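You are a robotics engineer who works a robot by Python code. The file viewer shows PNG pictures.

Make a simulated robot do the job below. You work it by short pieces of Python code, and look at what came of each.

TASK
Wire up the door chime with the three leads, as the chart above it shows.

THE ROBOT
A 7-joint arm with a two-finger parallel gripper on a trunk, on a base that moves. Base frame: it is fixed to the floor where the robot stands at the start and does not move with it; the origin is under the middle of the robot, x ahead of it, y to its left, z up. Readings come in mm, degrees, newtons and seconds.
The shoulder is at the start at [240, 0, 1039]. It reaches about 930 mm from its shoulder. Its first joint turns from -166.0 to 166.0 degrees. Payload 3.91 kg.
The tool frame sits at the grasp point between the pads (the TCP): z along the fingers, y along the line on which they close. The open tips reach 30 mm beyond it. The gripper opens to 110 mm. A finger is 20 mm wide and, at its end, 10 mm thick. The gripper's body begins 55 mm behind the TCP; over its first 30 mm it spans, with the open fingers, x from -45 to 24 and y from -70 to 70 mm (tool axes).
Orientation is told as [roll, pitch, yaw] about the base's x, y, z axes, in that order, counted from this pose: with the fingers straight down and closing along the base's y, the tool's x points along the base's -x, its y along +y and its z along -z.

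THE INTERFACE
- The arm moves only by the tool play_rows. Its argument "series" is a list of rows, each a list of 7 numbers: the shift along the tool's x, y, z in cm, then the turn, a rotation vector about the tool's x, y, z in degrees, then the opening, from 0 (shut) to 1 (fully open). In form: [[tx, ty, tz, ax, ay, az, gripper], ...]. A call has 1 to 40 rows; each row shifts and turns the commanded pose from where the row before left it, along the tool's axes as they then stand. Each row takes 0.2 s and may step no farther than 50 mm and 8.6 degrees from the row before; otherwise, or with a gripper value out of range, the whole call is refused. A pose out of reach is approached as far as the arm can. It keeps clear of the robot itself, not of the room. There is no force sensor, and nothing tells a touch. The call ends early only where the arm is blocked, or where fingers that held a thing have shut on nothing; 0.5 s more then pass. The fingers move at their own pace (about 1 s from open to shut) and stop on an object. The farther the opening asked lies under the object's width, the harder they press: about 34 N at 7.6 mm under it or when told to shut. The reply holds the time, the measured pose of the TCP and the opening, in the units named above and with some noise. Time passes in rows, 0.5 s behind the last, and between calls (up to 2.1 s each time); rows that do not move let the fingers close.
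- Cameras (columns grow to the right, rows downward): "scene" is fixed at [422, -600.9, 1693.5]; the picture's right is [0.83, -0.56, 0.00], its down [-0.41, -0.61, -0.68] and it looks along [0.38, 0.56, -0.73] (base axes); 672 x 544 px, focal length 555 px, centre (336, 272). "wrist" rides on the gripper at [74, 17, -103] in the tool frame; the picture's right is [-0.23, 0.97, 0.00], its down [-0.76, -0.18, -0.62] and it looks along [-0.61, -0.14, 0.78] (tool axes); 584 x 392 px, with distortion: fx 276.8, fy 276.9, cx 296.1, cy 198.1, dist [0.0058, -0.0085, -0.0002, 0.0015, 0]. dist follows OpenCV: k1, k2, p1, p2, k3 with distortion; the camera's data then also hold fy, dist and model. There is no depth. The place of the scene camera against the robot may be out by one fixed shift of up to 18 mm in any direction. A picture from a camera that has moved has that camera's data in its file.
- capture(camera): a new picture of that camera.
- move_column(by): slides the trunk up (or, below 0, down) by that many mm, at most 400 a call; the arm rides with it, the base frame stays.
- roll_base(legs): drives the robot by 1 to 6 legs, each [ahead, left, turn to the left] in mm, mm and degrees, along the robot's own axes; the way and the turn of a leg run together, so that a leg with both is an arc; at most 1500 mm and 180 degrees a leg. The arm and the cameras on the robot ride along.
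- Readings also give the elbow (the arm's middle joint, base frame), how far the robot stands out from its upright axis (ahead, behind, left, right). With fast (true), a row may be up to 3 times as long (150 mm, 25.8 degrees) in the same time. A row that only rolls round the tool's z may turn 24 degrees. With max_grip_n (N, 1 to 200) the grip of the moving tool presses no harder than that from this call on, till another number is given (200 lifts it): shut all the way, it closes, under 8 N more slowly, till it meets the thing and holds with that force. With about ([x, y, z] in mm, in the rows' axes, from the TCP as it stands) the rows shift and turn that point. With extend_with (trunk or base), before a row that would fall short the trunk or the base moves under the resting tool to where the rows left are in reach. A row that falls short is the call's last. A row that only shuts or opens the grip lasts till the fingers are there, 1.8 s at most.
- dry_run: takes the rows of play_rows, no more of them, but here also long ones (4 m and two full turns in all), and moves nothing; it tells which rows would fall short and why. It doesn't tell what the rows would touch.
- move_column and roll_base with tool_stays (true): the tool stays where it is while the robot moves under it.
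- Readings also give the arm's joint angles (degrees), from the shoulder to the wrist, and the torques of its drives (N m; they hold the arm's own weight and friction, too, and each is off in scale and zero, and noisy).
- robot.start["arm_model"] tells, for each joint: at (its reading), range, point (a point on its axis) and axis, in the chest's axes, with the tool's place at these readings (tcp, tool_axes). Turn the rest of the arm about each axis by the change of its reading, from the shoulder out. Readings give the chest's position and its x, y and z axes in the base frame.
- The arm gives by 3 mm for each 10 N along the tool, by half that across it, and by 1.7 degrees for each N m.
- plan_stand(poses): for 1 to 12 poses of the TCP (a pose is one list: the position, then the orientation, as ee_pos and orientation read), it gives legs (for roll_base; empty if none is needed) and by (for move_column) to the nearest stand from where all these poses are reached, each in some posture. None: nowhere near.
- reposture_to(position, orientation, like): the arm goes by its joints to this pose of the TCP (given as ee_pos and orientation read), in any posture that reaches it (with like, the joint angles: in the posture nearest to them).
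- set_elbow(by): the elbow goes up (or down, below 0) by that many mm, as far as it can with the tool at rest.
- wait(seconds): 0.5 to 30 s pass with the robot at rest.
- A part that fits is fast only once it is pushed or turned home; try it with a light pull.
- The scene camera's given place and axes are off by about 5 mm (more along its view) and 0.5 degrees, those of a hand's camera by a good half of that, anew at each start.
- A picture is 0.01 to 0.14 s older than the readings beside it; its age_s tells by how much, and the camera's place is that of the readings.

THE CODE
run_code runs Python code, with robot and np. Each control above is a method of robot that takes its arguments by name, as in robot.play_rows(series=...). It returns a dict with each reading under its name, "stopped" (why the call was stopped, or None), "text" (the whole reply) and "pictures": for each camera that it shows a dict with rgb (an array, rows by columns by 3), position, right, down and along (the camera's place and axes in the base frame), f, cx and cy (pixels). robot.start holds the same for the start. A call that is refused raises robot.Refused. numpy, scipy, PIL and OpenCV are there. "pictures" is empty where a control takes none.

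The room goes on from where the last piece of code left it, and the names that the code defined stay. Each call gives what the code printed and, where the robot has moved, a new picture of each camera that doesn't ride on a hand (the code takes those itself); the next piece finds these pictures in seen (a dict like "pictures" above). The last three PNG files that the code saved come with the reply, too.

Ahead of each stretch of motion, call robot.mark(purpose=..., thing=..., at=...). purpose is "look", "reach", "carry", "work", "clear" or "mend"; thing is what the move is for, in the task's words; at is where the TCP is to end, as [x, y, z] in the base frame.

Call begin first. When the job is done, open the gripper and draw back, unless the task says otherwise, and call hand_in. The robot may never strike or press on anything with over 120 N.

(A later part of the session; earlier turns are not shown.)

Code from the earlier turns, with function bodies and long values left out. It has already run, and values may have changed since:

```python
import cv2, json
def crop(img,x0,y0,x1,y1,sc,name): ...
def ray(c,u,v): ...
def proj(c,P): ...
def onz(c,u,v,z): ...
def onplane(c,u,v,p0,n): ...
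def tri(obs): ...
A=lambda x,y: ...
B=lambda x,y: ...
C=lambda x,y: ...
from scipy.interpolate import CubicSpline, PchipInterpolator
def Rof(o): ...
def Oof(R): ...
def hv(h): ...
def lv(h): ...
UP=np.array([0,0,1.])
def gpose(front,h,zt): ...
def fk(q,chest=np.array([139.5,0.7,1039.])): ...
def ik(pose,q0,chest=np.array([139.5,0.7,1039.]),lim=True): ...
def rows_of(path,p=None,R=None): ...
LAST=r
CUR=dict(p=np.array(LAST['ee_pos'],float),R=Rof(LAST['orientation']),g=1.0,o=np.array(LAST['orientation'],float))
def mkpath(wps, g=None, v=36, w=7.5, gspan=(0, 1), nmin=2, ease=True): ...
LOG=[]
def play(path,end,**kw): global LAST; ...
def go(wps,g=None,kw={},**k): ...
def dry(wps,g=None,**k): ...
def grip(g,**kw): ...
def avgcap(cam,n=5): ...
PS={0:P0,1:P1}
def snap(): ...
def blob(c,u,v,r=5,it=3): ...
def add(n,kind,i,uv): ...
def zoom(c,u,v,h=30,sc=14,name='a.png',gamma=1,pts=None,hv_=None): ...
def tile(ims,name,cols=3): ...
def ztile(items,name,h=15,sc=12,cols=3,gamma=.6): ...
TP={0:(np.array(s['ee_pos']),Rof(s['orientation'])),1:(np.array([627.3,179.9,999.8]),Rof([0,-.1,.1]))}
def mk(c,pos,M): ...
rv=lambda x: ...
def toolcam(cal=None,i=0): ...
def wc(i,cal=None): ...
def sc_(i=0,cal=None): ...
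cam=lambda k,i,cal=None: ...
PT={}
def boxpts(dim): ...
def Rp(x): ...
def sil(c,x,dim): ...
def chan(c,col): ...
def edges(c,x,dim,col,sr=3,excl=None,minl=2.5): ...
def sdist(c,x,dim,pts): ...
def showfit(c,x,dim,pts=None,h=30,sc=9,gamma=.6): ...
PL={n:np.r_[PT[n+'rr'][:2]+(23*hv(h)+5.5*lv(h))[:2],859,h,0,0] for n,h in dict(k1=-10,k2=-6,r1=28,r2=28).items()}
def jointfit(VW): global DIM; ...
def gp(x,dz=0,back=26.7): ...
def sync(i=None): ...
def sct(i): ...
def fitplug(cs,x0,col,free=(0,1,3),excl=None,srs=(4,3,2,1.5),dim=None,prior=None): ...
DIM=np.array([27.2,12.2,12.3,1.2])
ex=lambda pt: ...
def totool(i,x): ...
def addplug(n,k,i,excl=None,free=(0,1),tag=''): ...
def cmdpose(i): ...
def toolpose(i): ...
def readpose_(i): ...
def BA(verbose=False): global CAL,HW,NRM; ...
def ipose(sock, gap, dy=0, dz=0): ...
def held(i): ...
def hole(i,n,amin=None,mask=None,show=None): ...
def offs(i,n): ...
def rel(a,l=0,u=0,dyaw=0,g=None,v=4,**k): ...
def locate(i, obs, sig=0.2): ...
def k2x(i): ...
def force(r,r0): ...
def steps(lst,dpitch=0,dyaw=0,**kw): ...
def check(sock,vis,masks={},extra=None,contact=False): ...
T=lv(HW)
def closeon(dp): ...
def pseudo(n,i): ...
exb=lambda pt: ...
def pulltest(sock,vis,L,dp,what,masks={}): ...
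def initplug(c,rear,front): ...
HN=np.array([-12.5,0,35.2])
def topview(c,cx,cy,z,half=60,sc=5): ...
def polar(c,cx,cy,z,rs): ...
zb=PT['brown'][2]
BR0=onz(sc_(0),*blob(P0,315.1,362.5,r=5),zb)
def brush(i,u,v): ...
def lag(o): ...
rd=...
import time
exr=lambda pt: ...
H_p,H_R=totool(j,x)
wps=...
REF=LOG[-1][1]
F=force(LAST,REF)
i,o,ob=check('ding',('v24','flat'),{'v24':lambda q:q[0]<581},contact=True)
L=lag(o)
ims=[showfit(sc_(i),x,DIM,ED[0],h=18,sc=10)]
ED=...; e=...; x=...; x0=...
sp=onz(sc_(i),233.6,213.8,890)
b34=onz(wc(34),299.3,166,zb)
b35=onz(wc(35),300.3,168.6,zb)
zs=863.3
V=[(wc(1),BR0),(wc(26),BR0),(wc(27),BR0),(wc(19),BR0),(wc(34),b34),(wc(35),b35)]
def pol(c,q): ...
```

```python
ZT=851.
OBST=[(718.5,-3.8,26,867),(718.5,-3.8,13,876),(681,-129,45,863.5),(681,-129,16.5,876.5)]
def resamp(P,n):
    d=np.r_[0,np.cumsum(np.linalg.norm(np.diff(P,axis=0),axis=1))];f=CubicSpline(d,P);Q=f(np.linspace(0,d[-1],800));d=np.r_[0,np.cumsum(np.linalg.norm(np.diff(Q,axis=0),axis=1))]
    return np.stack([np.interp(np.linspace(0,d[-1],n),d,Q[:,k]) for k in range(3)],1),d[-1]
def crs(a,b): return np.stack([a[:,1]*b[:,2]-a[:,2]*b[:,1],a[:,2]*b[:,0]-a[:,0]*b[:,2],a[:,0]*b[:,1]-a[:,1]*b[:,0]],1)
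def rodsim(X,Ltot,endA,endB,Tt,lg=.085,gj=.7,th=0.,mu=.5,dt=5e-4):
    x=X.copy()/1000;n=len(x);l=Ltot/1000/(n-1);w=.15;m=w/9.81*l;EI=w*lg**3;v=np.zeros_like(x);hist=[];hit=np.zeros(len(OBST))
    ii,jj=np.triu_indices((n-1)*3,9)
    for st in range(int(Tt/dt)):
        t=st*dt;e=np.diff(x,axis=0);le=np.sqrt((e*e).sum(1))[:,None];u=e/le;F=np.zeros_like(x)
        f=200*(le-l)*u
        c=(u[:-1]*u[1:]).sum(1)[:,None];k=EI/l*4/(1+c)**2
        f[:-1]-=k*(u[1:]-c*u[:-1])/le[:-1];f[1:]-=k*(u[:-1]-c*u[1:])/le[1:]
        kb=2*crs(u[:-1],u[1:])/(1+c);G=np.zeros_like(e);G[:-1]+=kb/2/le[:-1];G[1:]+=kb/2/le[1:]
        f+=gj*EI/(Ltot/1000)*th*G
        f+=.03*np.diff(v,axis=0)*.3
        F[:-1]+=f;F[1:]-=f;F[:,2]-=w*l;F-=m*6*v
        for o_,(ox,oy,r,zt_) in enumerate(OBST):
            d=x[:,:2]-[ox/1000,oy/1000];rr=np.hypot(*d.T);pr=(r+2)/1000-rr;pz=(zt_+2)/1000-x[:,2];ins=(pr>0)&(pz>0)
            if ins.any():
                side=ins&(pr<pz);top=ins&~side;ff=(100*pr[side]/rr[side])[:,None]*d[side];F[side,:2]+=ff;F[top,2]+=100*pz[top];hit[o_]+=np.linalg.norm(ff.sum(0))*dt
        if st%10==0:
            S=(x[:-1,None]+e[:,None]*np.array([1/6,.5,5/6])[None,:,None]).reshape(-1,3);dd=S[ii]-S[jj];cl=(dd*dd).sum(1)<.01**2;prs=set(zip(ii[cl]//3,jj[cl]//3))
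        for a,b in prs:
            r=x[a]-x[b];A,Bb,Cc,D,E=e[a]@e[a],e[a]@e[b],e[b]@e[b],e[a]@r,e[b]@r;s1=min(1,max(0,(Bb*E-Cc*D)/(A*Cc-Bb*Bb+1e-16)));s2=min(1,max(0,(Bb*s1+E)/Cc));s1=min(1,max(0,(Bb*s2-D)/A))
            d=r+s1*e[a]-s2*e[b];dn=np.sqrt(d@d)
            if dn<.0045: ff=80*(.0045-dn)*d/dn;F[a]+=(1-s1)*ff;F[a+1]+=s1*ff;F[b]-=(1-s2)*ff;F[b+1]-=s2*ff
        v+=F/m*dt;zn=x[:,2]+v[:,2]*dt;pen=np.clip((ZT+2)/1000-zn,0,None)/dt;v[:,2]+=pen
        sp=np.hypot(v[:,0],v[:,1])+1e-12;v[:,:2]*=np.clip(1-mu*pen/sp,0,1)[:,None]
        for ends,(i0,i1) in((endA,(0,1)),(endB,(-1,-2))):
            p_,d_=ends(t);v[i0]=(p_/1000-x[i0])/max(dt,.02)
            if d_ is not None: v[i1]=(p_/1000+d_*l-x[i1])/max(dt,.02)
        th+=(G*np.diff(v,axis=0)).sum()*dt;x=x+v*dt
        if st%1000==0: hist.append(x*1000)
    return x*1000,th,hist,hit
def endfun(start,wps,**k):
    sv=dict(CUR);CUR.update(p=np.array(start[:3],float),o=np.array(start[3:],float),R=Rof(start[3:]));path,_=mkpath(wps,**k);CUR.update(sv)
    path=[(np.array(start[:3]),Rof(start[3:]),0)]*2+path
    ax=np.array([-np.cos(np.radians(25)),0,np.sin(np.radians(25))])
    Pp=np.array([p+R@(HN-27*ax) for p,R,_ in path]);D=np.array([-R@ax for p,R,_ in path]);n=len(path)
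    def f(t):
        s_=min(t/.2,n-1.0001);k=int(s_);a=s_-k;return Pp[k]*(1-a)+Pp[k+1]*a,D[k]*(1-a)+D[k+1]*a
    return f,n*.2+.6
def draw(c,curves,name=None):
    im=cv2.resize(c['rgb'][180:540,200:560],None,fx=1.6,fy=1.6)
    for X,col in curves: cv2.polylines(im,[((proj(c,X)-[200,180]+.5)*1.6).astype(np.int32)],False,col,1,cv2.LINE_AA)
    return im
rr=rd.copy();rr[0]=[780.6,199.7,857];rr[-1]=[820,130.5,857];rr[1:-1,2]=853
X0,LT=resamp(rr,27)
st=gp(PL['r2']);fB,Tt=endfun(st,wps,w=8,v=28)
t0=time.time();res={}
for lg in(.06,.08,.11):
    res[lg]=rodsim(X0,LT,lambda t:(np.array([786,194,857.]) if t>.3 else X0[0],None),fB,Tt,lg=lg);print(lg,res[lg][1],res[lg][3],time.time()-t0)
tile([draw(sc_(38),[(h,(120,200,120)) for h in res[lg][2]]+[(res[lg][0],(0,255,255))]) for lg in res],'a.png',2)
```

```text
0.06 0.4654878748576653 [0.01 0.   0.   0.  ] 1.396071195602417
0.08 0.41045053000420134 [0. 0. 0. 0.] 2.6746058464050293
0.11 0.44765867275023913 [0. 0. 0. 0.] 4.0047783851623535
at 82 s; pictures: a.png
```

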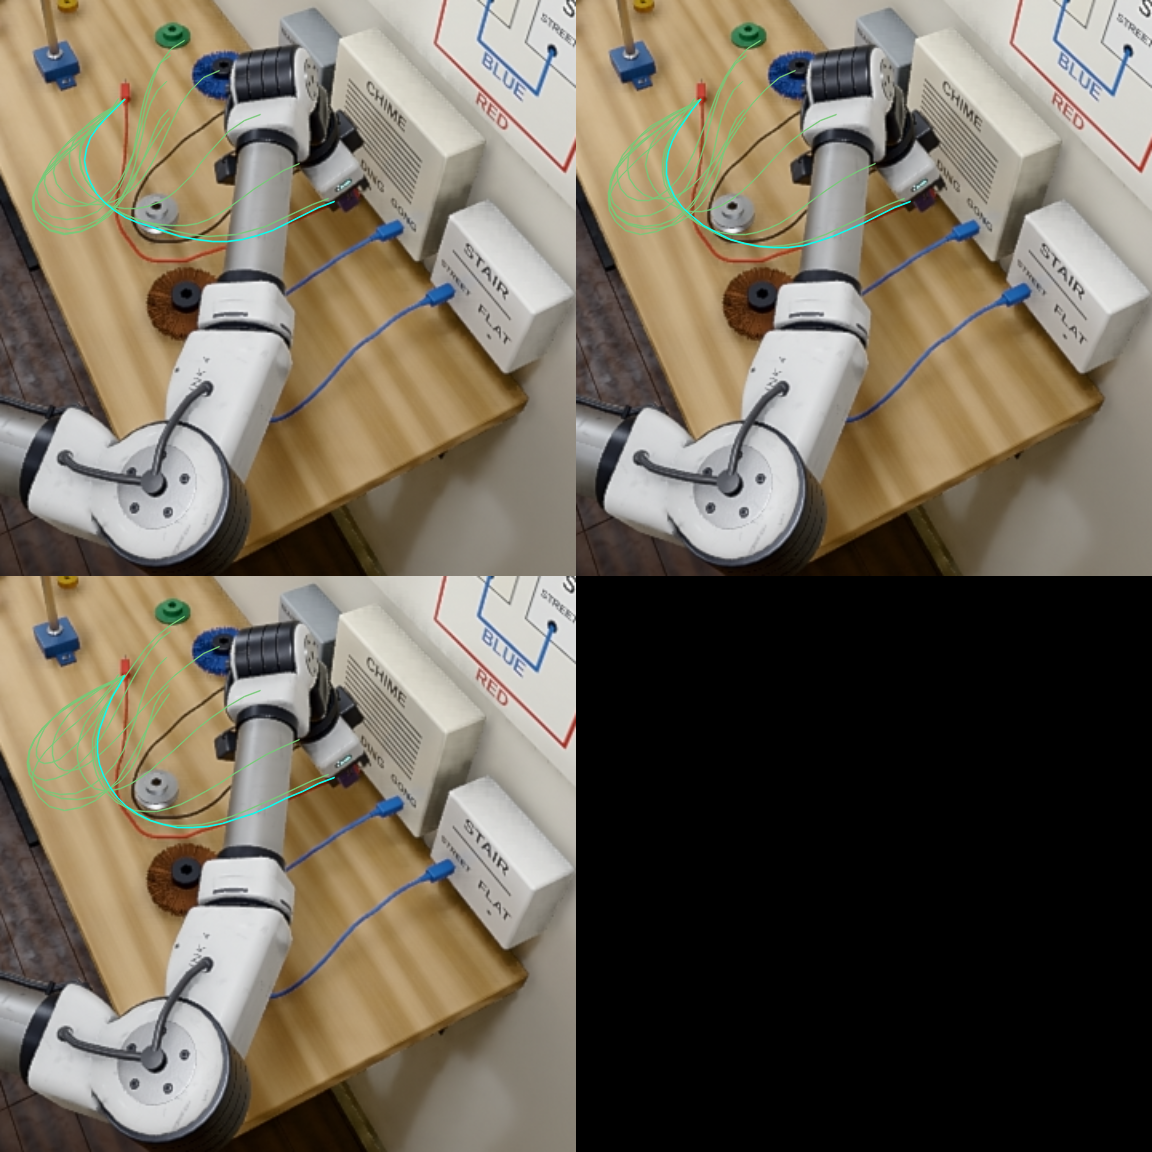

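```python
pts=[(279.5,250),(281,270),(282,290),(280.5,310),(285,327),(297,339),(315,342)]
cur=np.array([PL['r1'][:3]-27*hv(64.5)]+[onz(sc_(41),*q,z) for q,z in zip(pts,[856,853,853,853,853,853,858])]+[[770,-135,900],[830,-157,940],PT['ding']-27*NRM])[::-1]
X1,L1=resamp(cur,27);print(L1,LT)
st=gp(PL['r1']);tg=ipose('flat',18);oo=[0,-25,HW]
cands={'A':[[765,150,980,0,-25,57],[760,60,1130,0,-25,35],[785,-90,1230,0,-25,8],[795,-300,1210]+oo,[805,-385,1090]+oo,list(np.array(tg[:3])-12*NRM-3*T+14*UP)+oo,tg],
 'B':[[765,150,980,0,-25,57],[760,50,1100,0,-25,35],[785,-100,1150,0,-25,8],[795,-300,1130]+oo,[805,-375,1050]+oo,list(np.array(tg[:3])-12*NRM-3*T+14*UP)+oo,tg]}
ims=[]
for nm,W_ in cands.items():
    fB,Tt=endfun(st,W_,w=8,v=30)
    for lg,gj in((.06,.7),(.09,.7),(.09,.2)):
        x,th,hist,hit=rodsim(X1,L1,lambda t:(PT['ding']-27*NRM,-NRM),fB,Tt,lg=lg,gj=gj);print(nm,lg,gj,round(th,2),hit*100,[int(h[:,2].min()) for h in hist])
        ims.append(cv2.resize(draw(sc_(26),[(h,(120,200,120)) for h in hist]+[(x,(0,255,255))]),None,fx=.75,fy=.75))
tile(ims,'a.png',3)
```

```text
519.731140121465 516.4097973940926
A 0.06 0.7 -5.24 [0.36 0.   0.   0.  ] [853, 853, 853, 853, 853, 855, 875, 885, 883, 882, 883, 865, 853, 853, 853, 853]
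A 0.09 0.7 -5.58 [0.12 0.   0.47 0.  ] [853, 853, 853, 853, 854, 880, 903, 916, 916, 917, 917, 901, 866, 853, 853, 853]
A 0.09 0.2 -6.26 [0.13 0.   0.45 0.  ] [853, 853, 853, 853, 854, 881, 904, 917, 917, 917, 915, 897, 863, 853, 853, 853]
B 0.06 0.7 -6.02 [0.22 0.   0.08 0.  ] [853, 853, 853, 853, 853, 853, 853, 853, 853, 853, 853, 853, 853, 853]
B 0.09 0.7 -5.77 [0.11 0.   0.33 0.  ] [853, 853, 853, 853, 853, 860, 870, 873, 874, 874, 866, 853, 853, 853]
B 0.09 0.2 -6.25 [0.11 0.   0.31 0.  ] [853, 853, 853, 853, 853, 861, 871, 875, 875, 872, 864, 853, 853, 853]
at 82 s; pictures: a.png
```

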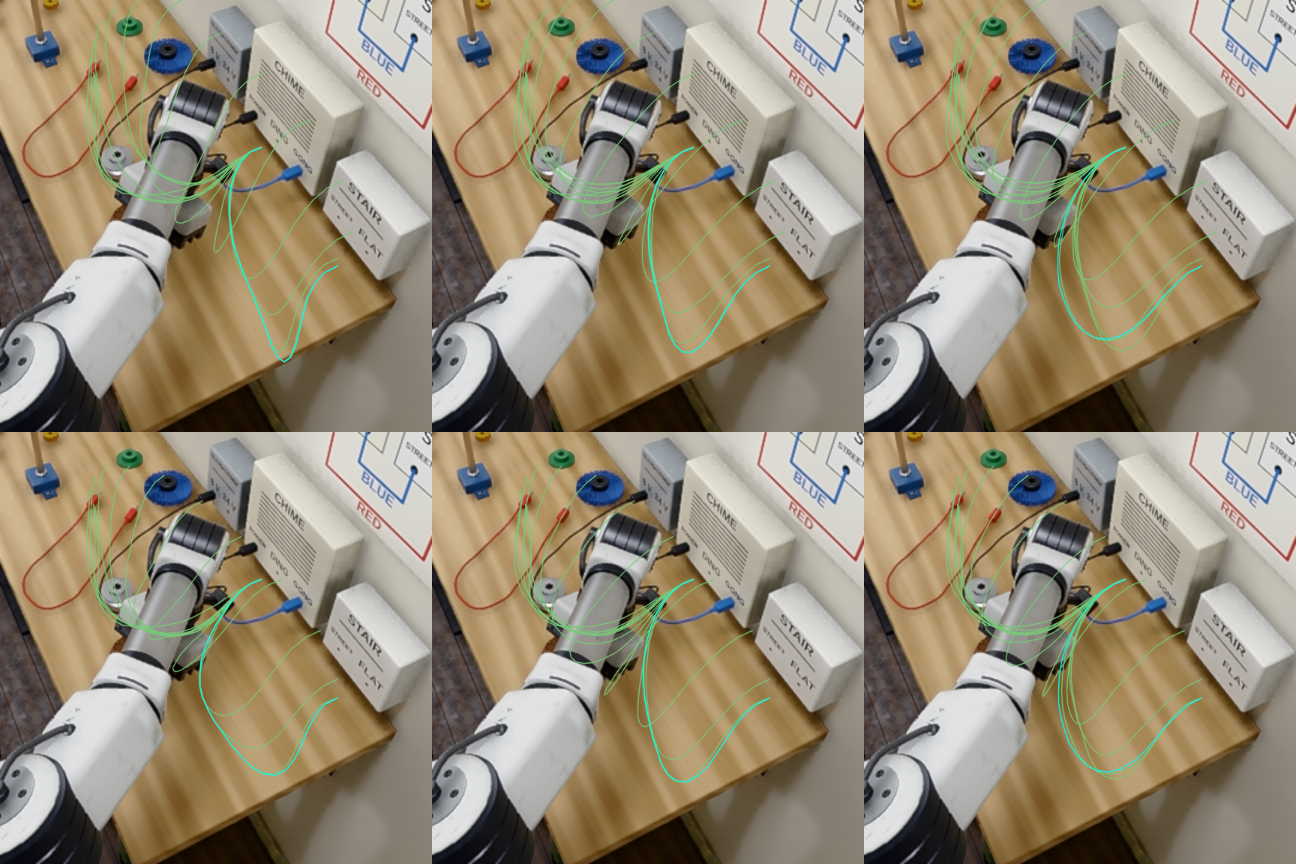

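```python
p=CUR['p'];BI=np.array([1.8,1.0,0,0,0,0])
lk=np.array(gp(PL['r1'],40,36))+BI
wps=[list(p-12*NRM+22*UP)+[0,-25,HW],list(p-50*NRM+42*UP+40*T)+[0,-25,2],[785,60,1005,0,-25,42],lk]
dry(wps+[gp(PL['r1'])],w=8.2)
robot.mark(purpose='clear',thing='red plug in DING',at=[float(v) for v in CUR['p']-12*NRM+22*UP])
steps([(1.5,0,0),(0,0,0,.29)])
robot.mark(purpose='reach',thing='second plug of the red lead',at=[float(v) for v in gp(PL['r1'])[:3]])
go(wps,w=8.2)
i=snap();TP[i]=toolpose(i)
x,ED,e=fitplug([wc(i)],PL['r1'],'r',srs=(7,5,4,3,2,1.5));print(x,e,TP[i][0]-CUR['p'])
print(fitplug([wc(i)],x,'r',free=(0,1,3,4,5))[0])
tile([showfit(wc(i),x,DIM,ED[0],h=35,sc=10)],'a.png',1)
```

```text
15 every row is in reach
t 83.3 stop None ee [870.4, -164.4, 978.1] [0.2, -24.8, -7.7] err [-1.99  0.58  0.13] w 31.9 
  q [60.8, 98.5, -78.1, 105.7, -98.4, 84.1, -126.2] tau [-0.29, 13.97, 9.46, -2.11, -0.31, -0.16, -0.05] elbow [517.8, -388.7, 1099.5] chest z 1039.8
t 86.6 stop None ee [781.9, 184.2, 924.4] [0.3, -24.7, 64.5] err [-4.6  -0.86  0.43] w 31.9 
  q [28.5, 91.4, -80.7, 107.5, -91.9, 74.5, -164.9] tau [0.1, 13.61, 9.2, -0.28, -0.23, -0.52, 0.02] elbow [647.1, -235.7, 1053.2] chest z 1039.5
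snap 42 [719.8  93.  984.4]
[802.25 216.03 857.07  62.66   0.     0.  ] 0.4313965360250976 [-2.24 -0.4  -0.22]
[802.18 216.12 857.07  62.89   0.04  -2.14]
at 87 s; pictures: scene, w.png, a.png
```

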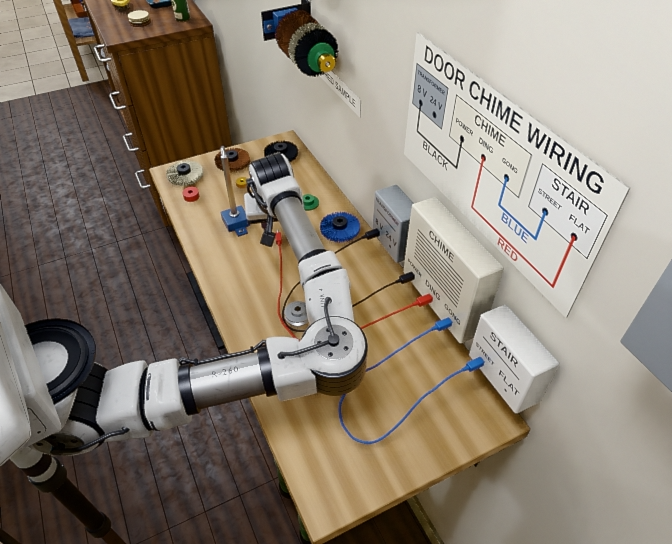

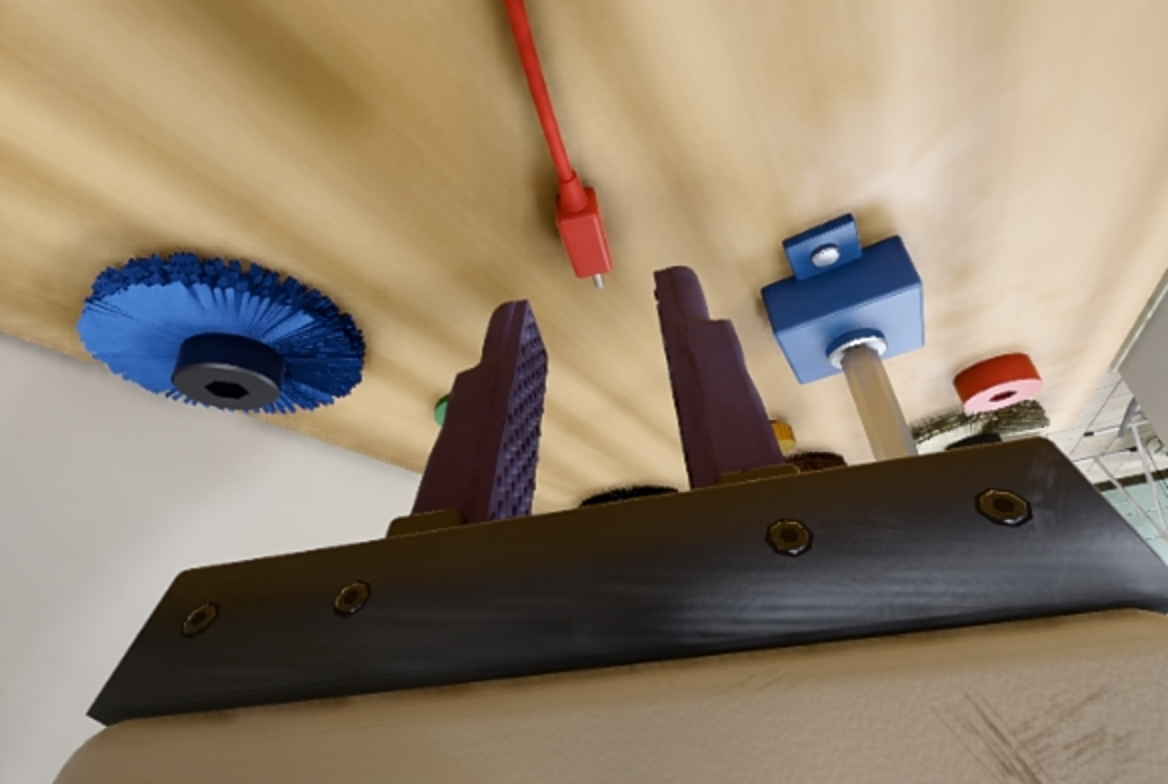

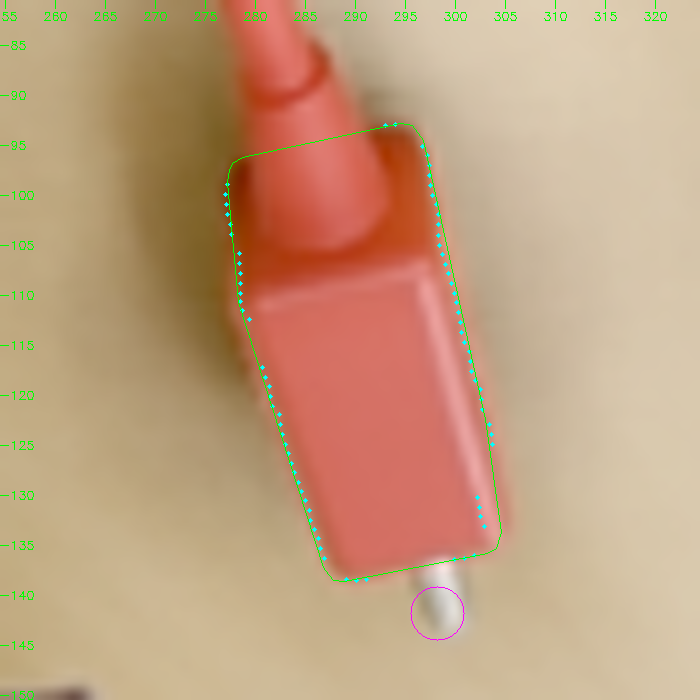

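```python
x[3]=63.2;PL['r1']=x;BI=np.array([2.1,.5,0,0,0,0])
go([np.array(gp(x,15,28.5))+BI,np.array(gp(x,0))+BI],v=22)
i=snap();TP[i]=toolpose(i)
x,ED,e=fitplug([wc(i)],PL['r1'],'r',free=(0,1),srs=(5,4,3,2,1.5));hp=totool(i,x)[0];dp=CUR['R']@(hp-HN);print(x,hp,dp)
assert np.linalg.norm(dp)<2.5
grip(0.)
j=snap();TP[j]=TP[i]
x0=x.copy();x0[3]=Oof(TP[j][1])[2]
x,ED,e=fitplug([wc(j)],x0,'r',free=(0,1),excl=exr,srs=(3,2,1.5));H_p,H_R=totool(j,x);print(x,e,H_p);H_p[1]=-.05
tile([showfit(wc(j),x,DIM,ED[0],h=35,sc=10)],'b.png',1)
tg=np.array(ipose('flat',14+4))+[.7,.3,0,0,0,0];st=np.r_[CUR['p'],CUR['o']]
tail=[[795,-290,1215]+oo,[803,-372,1090]+oo,list(tg[:3]-12*NRM-1*T+14*UP)+oo,tg]
cands={'C':[[776,168,985,0,-25,55],[768,100,1130,0,-25,36],[785,-60,1235,0,-25,10]]+tail,'D':[[782,178,985,0,-25,55],[775,125,1125,0,-25,38],[790,-30,1240,0,-25,12]]+tail}
ims=[]
for nm,W_ in cands.items():
    fB,Tt=endfun(st,W_,w=8,v=30);dry(W_,w=8,v=30)
    for lg,gj in((.06,.7),(.09,.7),(.11,.4)):
        xx,th,hist,hit=rodsim(X1,L1,lambda t:(PT['ding']-27*NRM,-NRM),fB,Tt,lg=lg,gj=gj);print(nm,lg,gj,round(th,2),hit*100,[int(h[:,2].min()) for h in hist],max(np.linalg.norm(h[0]-h[-1]) for h in hist))
        ims.append(cv2.resize(draw(sc_(30),[(h,(120,200,120)) for h in hist]+[(xx,(0,255,255))]),None,fx=.75,fy=.75))
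tile(ims,'a.png',3)
```

```text
t 87.7 stop None ee [789.0, 192.7, 884.4] [0.3, -25.2, 63.2] err [-3.31  0.01  0.43] w 31.9 
  q [27.6, 88.9, -84.7, 106.9, -96.4, 71.2, -163.1] tau [0.24, 14.32, 9.84, 0.23, -0.2, -0.46, 0.06] elbow [648.2, -230.3, 1035.5] chest z 1039.5
snap 43 [724.8 103.3 944.6]
[800.95 215.3  857.07  63.2    0.     0.  ] [-10.77   0.92  34.8 ] [-1.61 -1.14 -0.37]
t 88.7 stop None ee [789.4, 192.4, 884.4] [0.3, -25.2, 63.2] err [-2.91 -0.29  0.43] w 11.6 
  q [27.6, 88.9, -84.7, 106.9, -96.4, 71.2, -163.2] tau [-0.64, 14.57, 9.88, 0.02, -0.09, -0.42, 0.04] elbow [648.2, -230.3, 1035.5] chest z 1039.5
snap 44 [725.2 103.  944.6]
[801.77 215.34 857.07  63.23   0.     0.  ] 0.08849016976297713 [-11.14   0.21  34.97]
35 every row is in reach
C 0.06 0.7 -5.47 [1.71 0.05 0.   0.  ] [853, 853, 853, 853, 853, 869, 884, 890, 886, 884, 884, 873, 853, 853, 853, 853] 378.47250935580774
C 0.09 0.7 -5.71 [1.14 0.14 0.   0.  ] [853, 853, 853, 857, 868, 891, 910, 919, 918, 918, 919, 909, 878, 853, 853, 853] 378.47250935580774
C 0.11 0.4 -6.32 [0.65 0.   0.   0.  ] [853, 853, 853, 862, 887, 911, 928, 936, 934, 934, 934, 926, 899, 858, 853, 853] 378.47250935580774
36 every row is in reach
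D 0.06 0.7 -5.47 [2.45 0.   0.   0.  ] [853, 853, 853, 860, 854, 876, 891, 896, 889, 886, 884, 880, 856, 853, 853, 853, 853] 378.47250935580774
D 0.09 0.7 -5.71 [2.1  0.34 0.   0.  ] [853, 853, 853, 862, 868, 897, 915, 923, 920, 920, 919, 916, 891, 853, 853, 853, 853] 378.47250935580774
D 0.11 0.4 -6.32 [1.48 0.   0.   0.  ] [853, 853, 853, 869, 893, 916, 932, 939, 936, 935, 935, 933, 911, 875, 853, 853, 853] 378.47250935580774
at 89 s; pictures: scene, w.png, b.png, a.png
```

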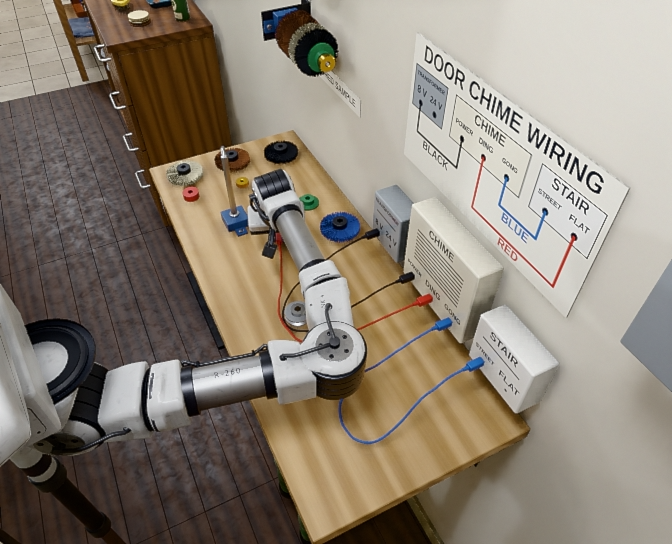

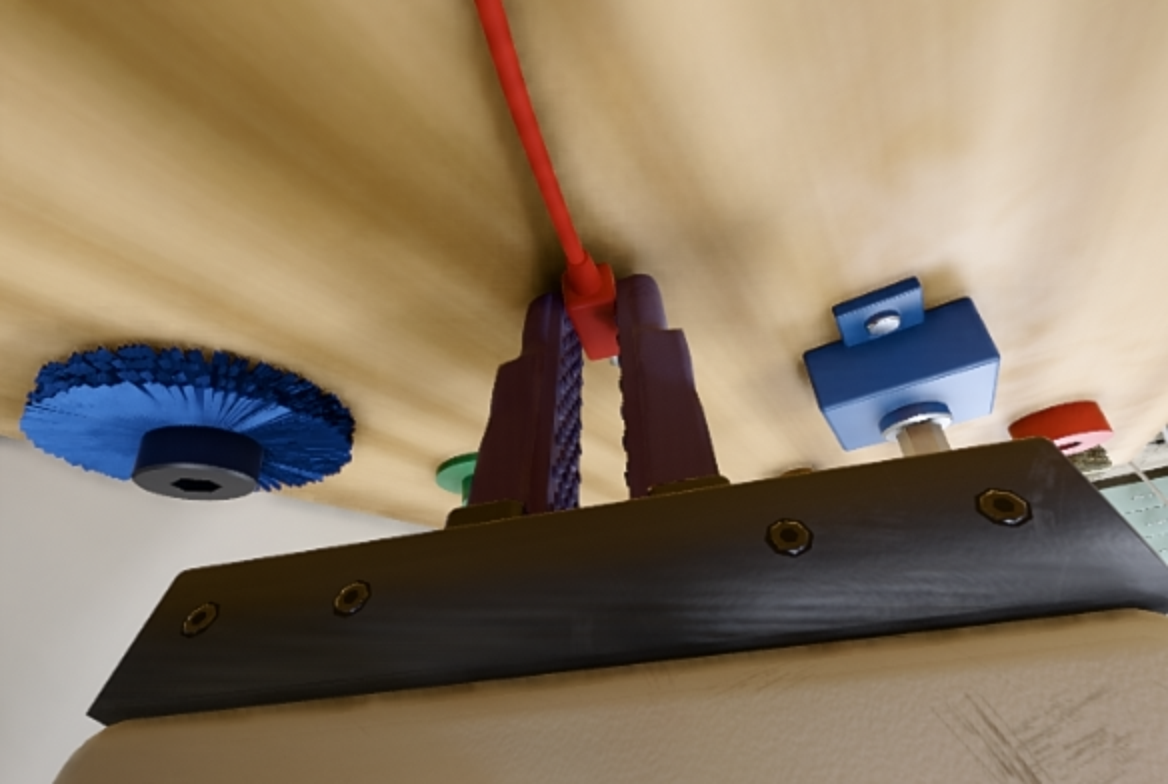

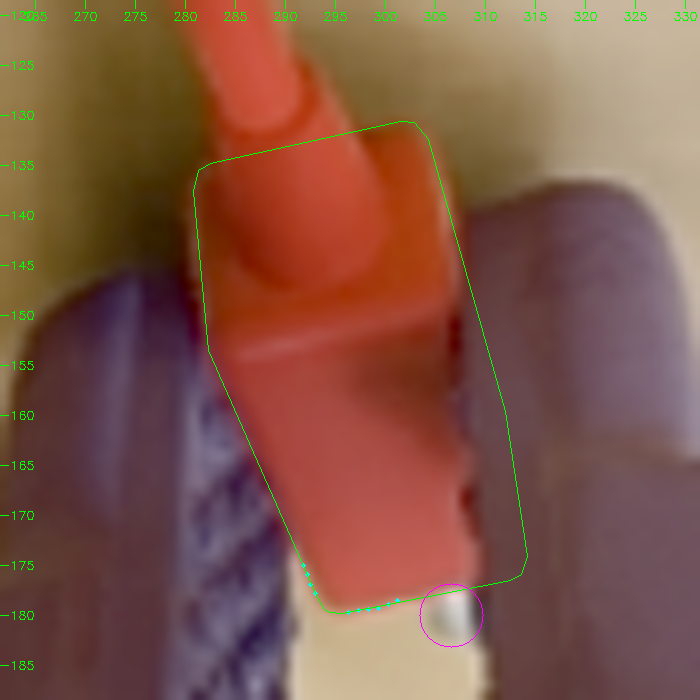

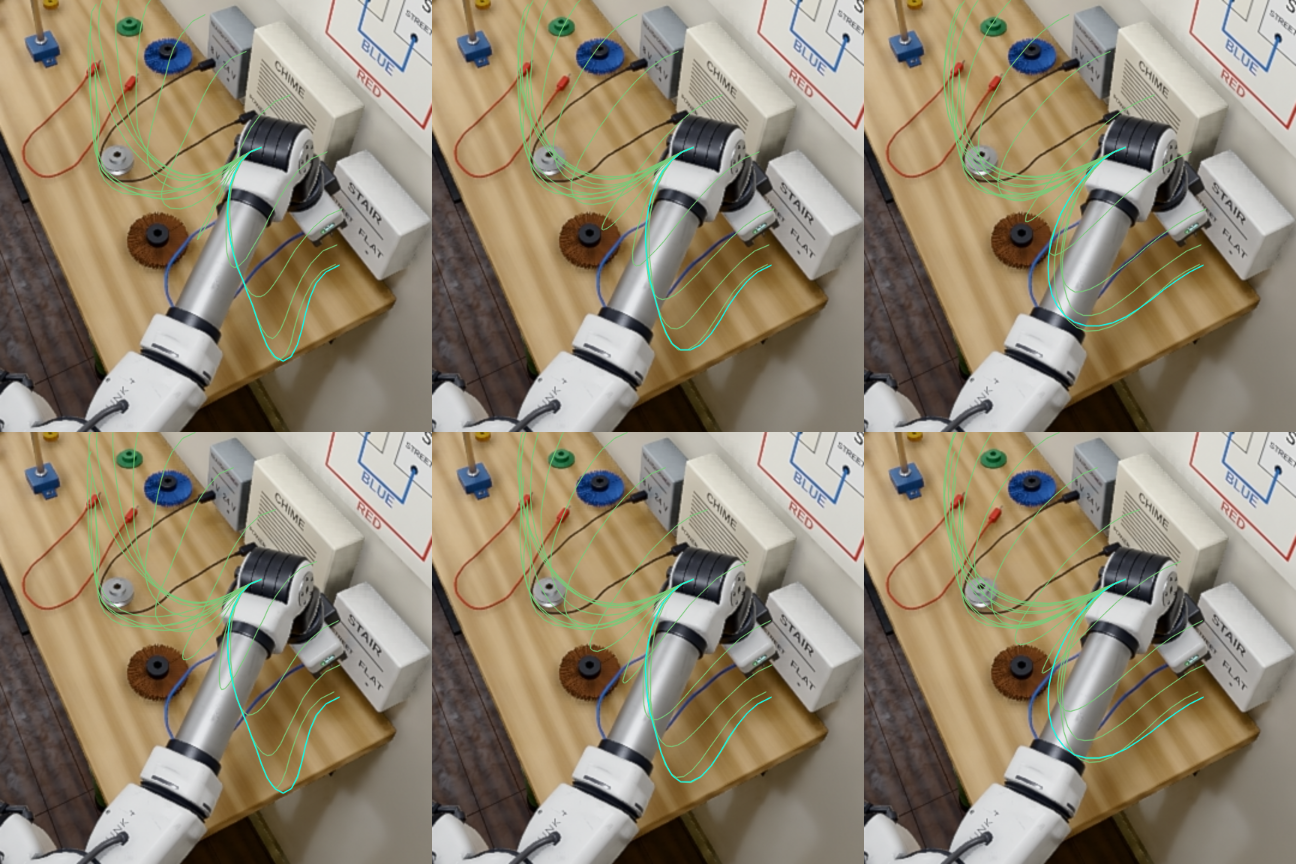

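```python
W_=[[767,152,982,0,-25,55],[761,66,1132,0,-25,34],[785,-85,1232,0,-25,8],[795,-285,1212]+oo,[803,-362,1088]+oo,list(tg[:3]-12*NRM+14*UP)+oo,tg]
path,end=mkpath(W_,w=8,v=30);t_=robot.dry_run(series=rows_of(path+[(tg[:3]+26*NRM,path[-1][1],0)]))['text'];print(len(path),t_)
assert t_.startswith('every')
robot.mark(purpose='carry',thing='red lead plug to the FLAT socket',at=[float(v) for v in ipose('flat',0)[:3]])
play(path,end)
i=snap()
crop(PS[i]['rgb'],260,240,540,520,4,'b.png')
tile([showfit(wc(i),held(i),DIM,proj(wc(i),PT['flat']),h=35,sc=10)],'a.png',1)
```

```text
34 every row is in reach
t 96.1 stop None ee [828.6, -371.3, 977.6] [-0.1, -24.8, -7.5] err [-1.01 -1.19  0.51] w 11.6 
  q [79.0, 87.5, -69.4, 99.5, -100.5, 88.6, -154.2] tau [-0.11, 16.16, 9.47, 0.54, -0.29, -0.4, -0.03] elbow [416.9, -440.6, 1037.2] chest z 1039.4
snap 45 [ 722.12 -338.24 1038.44]
at 97 s; pictures: scene, w.png, b.png, a.png
```

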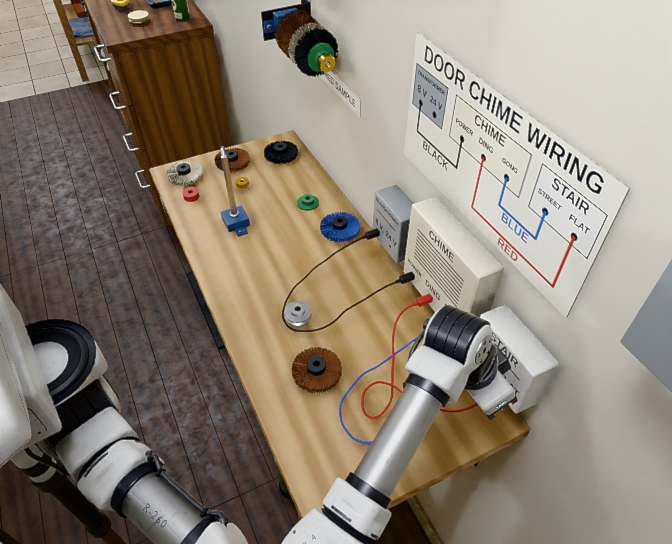

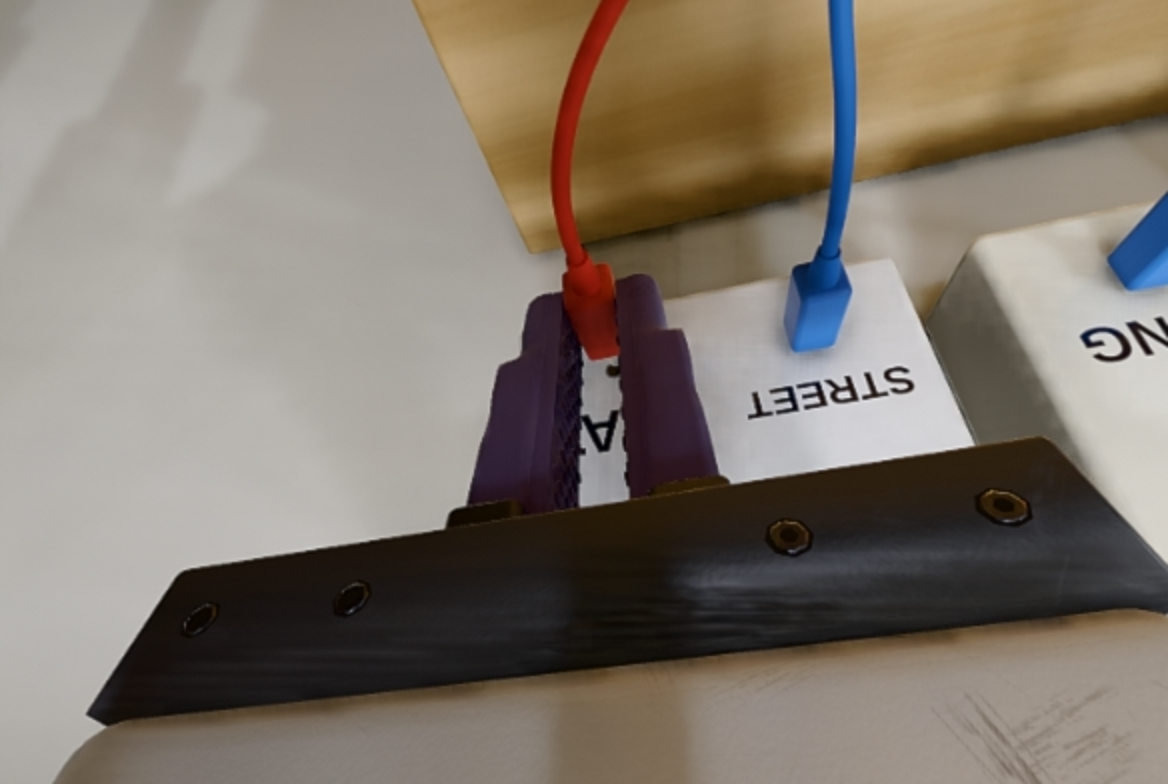

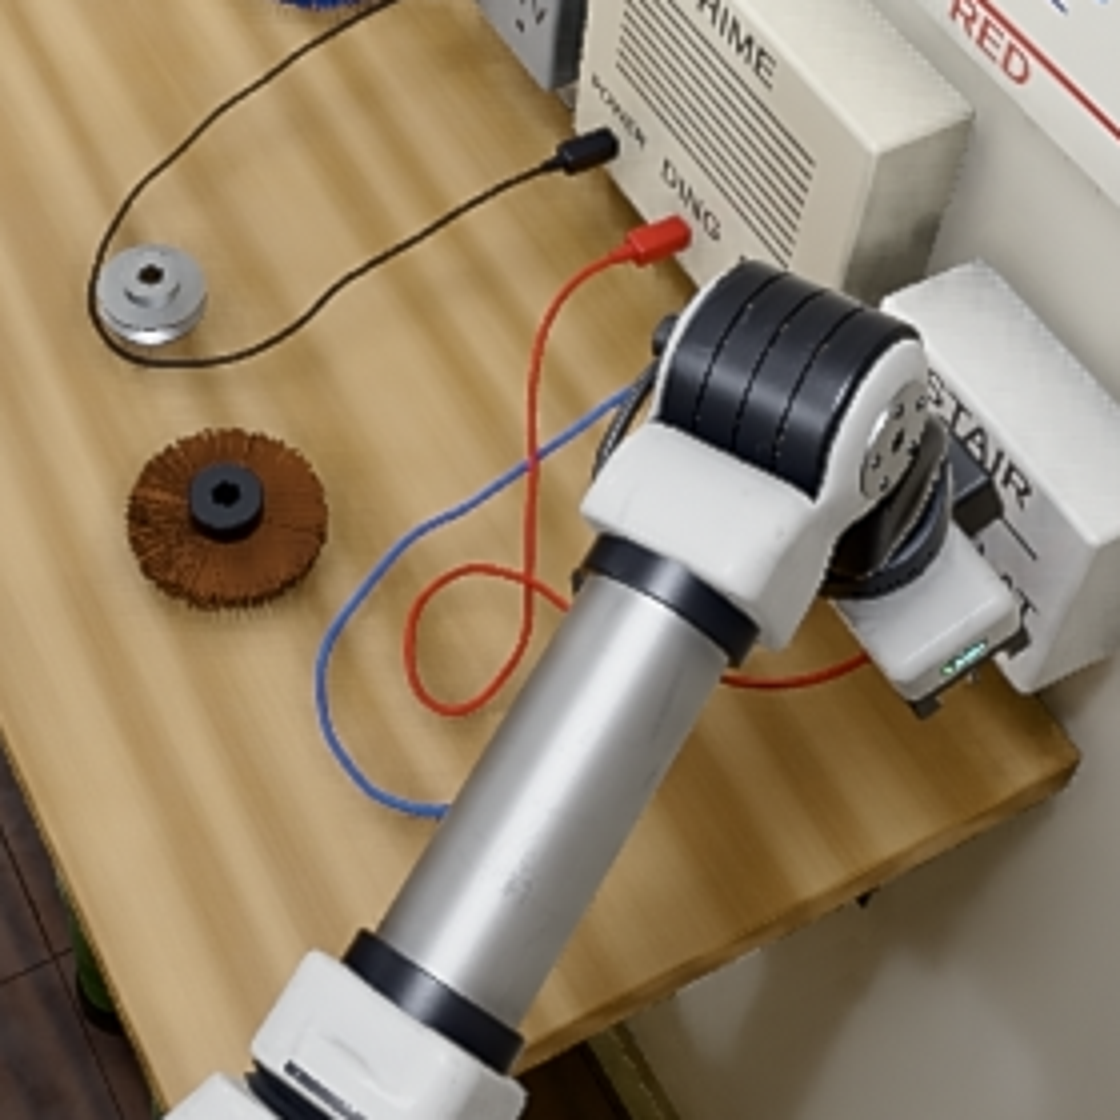

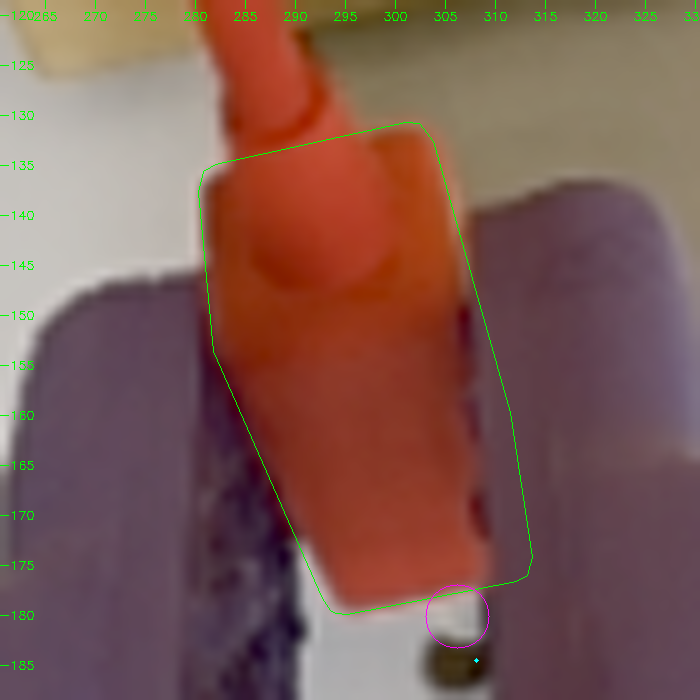

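```python
xs,_,_=fitplug([wc(38),wc(41),sc_(36),sc_(42)],np.r_[PT['street'],HW,0,0],'b',free=(0,1,2,3,4,5),srs=(3,2,1.5));PL['bs']=xs;PT['c_bs']=xs[:3]-Rp(xs)[:,0]*DIM[0]/2;print(xs-np.r_[PT['street'],HW,0,0])
sh=[];uv=hole(45,'flat',mask=lambda q:q[0]<307.8 and q[1]>183.3,show=sh)
locate(45,{'flat':uv,'c_bs':pseudo('bs',45)});o=offs(45,'flat')
tile(sh+[showfit(wc(45),xs,DIM,h=30,sc=6),showfit(wc(45),held(45),DIM,proj(wc(45),PT['flat']),h=35,sc=6)],'a.png')
```

```text
[-0.02  0.13  0.17  0.56 -0.61 -1.35]
flat 45 [306.2  184.83] r 2.31 n 14 off -1.28 -0.09
d [ 0.5   1.13 -0.03  0.04 -0.   -0.01] res [ 0.05 -0.11 -0.    0.09]
socket minus tip (ahead,left,up) [ 3.56 -0.99  0.03] plug angles [-7.62  0.25 -0.23] HW -7.598478057225267
at 97 s; pictures: a.png
```

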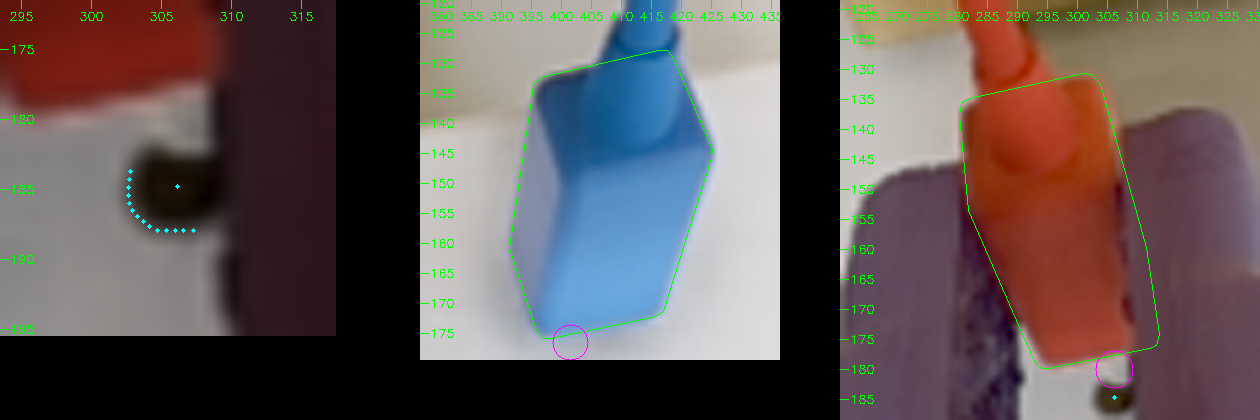

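```python
REF=LOG[-1][1];G0=((CUR['p']+CUR['R']@H_p)@NRM,o[0])
def bsx(i):
    c=wc(i);x,ED,e=fitplug([c],PL['bs'],'b',free=(1,2),srs=(6,4,3,2,1.5));return {'c_bs':proj(c,x[:3]-Rp(x)[:,0]*DIM[0]/2)}
robot.mark(purpose='work',thing='push red lead plug into the FLAT socket',at=[float(v) for v in ipose('flat',0)[:3]])
steps([(1.4,-1.0,.1),(1.4,0,0),(1.3,0,0),(1.7,0,0),(2.4,0,0)])
F=force(LAST,REF)
i,o,ob=check('flat',(),extra=bsx,contact=True);L=lag(o);eg=14+o[0]+o[2]/.65;print('equiv gap',eg)
if eg<11.8 and F[0]<6:
    d=eg+5.2
    steps([(d*k,0,0) for k in(.12,.18,.2,.2,.18,.12)],dpitch=-.7)
    force(LAST,REF)
    i,o,ob=check('flat',(),extra=bsx,contact=True);L=lag(o);print('equiv gap',14+o[0]+o[2]/.65)
```

```text
t 98.0 stop None ee [834.2, -373.3, 978.5] [-0.1, -24.8, -7.5] err [-3.4  -1.12  1.31] w 11.6 
  q [78.1, 87.8, -69.5, 97.9, -100.4, 88.3, -154.8] tau [-1.06, 15.64, 8.69, 0.15, -0.45, -0.79, 0.09] elbow [421.3, -440.5, 1035.7] chest z 1039.4
force by hand (ahead,left,up) [ 3.16  0.13 -2.14]
snap 46 [ 728.5 -340.4 1039.5]
d [ 0.07  1.6   0.4   0.02 -0.    0.01] res [0.04 0.01]
socket minus tip (ahead,left,up) [-1.71  0.39 -1.42] plug angles [-7.59  0.31 -0.3 ] HW -7.598478057225267
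lag 2.92
equiv gap 10.099888622520355
t 99.3 stop None ee [845.1, -373.2, 978.2] [0.1, -24.5, -7.7] err [-7.34  0.96  1.32] w 11.6 
  q [76.6, 88.1, -69.8, 95.4, -100.3, 88.1, -155.6] tau [-3.93, 16.8, 10.5, -2.18, -2.03, -3.63, -0.09] elbow [431.7, -440.2, 1039.2] chest z 1038.6
force by hand (ahead,left,up) [17.94 -0.95 -1.07]
snap 47 [ 738.6 -342.1 1039.9]
d [ 0.19  1.04  0.56  0.02 -0.01  0.  ] res [0.03 0.01]
socket minus tip (ahead,left,up) [-12.13   0.34  -1.17] plug angles [-7.71  0.57 -0.11] HW -7.598478057225267
lag 7.81
equiv gap 0.06977815388912423
at 99 s; pictures: scene, w.png, a.png
```

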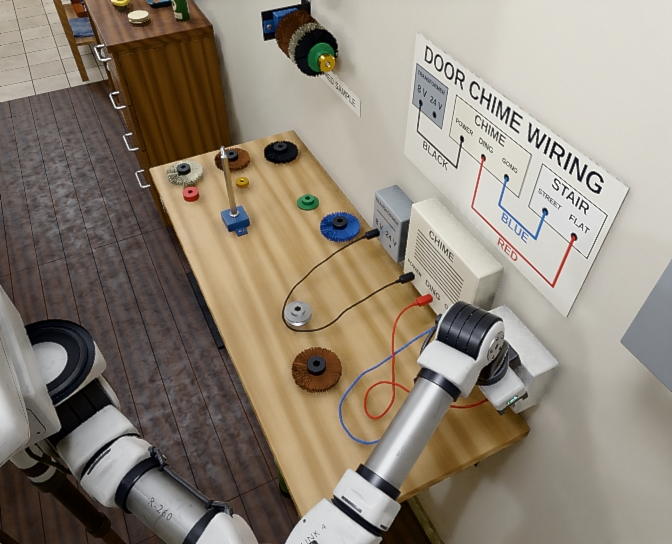

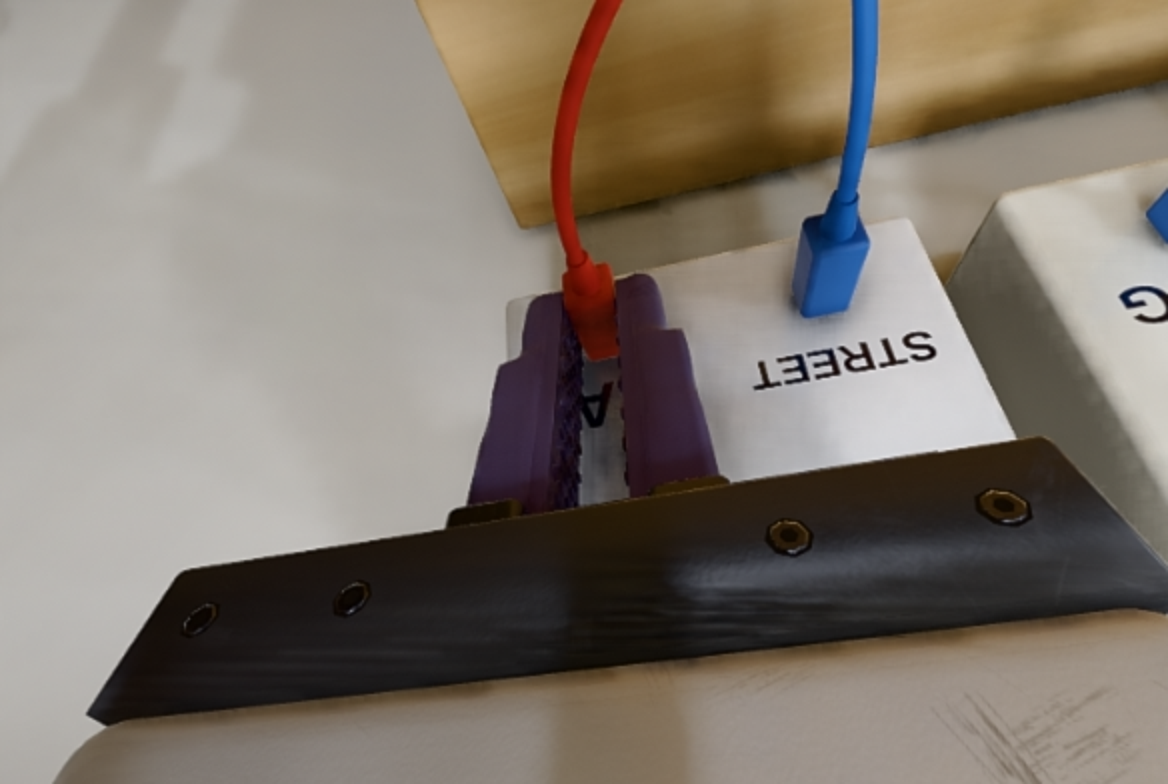

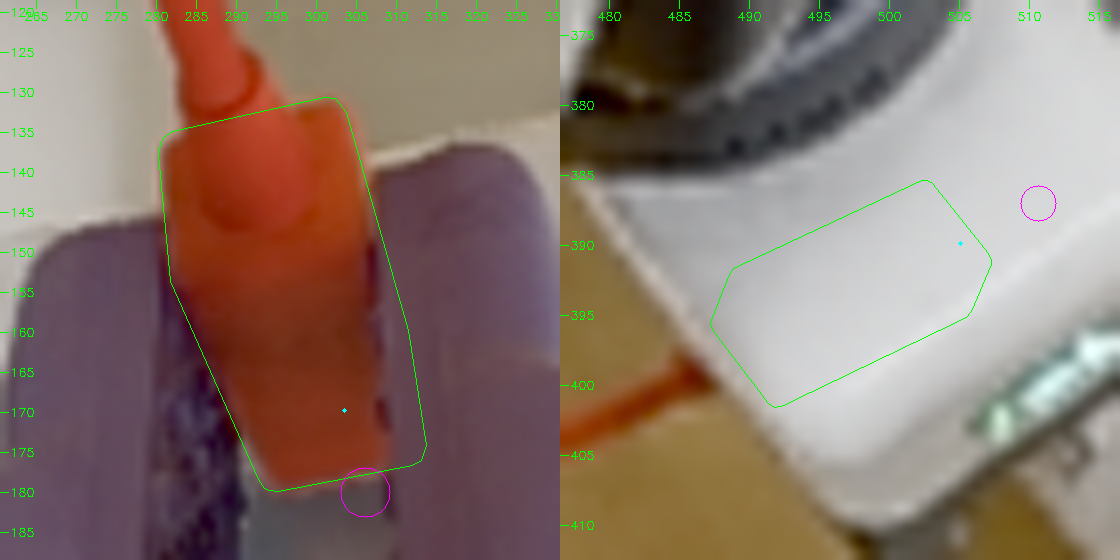

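```python
robot.mark(purpose='work',thing='press home and lightly pull the red plug in FLAT',at=[float(v) for v in ipose('flat',0)[:3]])
steps([(1.3,0,0),(0,0,0),(-4.0,0,0),(-3.6,0,0),(-1.2,0,0)],dpitch=.6)
force(LAST,REF)
i,o,ob=check('flat',(),extra=bsx,contact=True);L=lag(o);print('equiv gap',14+o[0]+o[2]/.65)
```

```text
t 100.5 stop None ee [844.8, -372.9, 977.8] [-0.2, -25.2, -7.7] err [-0.49  0.31  0.65] w 11.6 
  q [77.1, 88.1, -69.8, 96.4, -100.8, 87.6, -155.0] tau [-0.1, 14.89, 8.22, 1.13, 0.27, 0.11, 0.02] elbow [424.3, -438.3, 1037.2] chest z 1038.8
force by hand (ahead,left,up) [-2.13  1.1  -2.31]
snap 48 [ 737.8 -340.9 1039.2]
d [ 0.15  0.82  0.45  0.02 -0.    0.  ] res [0.03 0.01]
socket minus tip (ahead,left,up) [-12.11   0.34  -1.61] plug angles [-7.83 -0.08 -0.37] HW -7.598478057225267
lag 0.33
equiv gap -0.5941443702003504
at 101 s; pictures: scene, w.png, a.png
```

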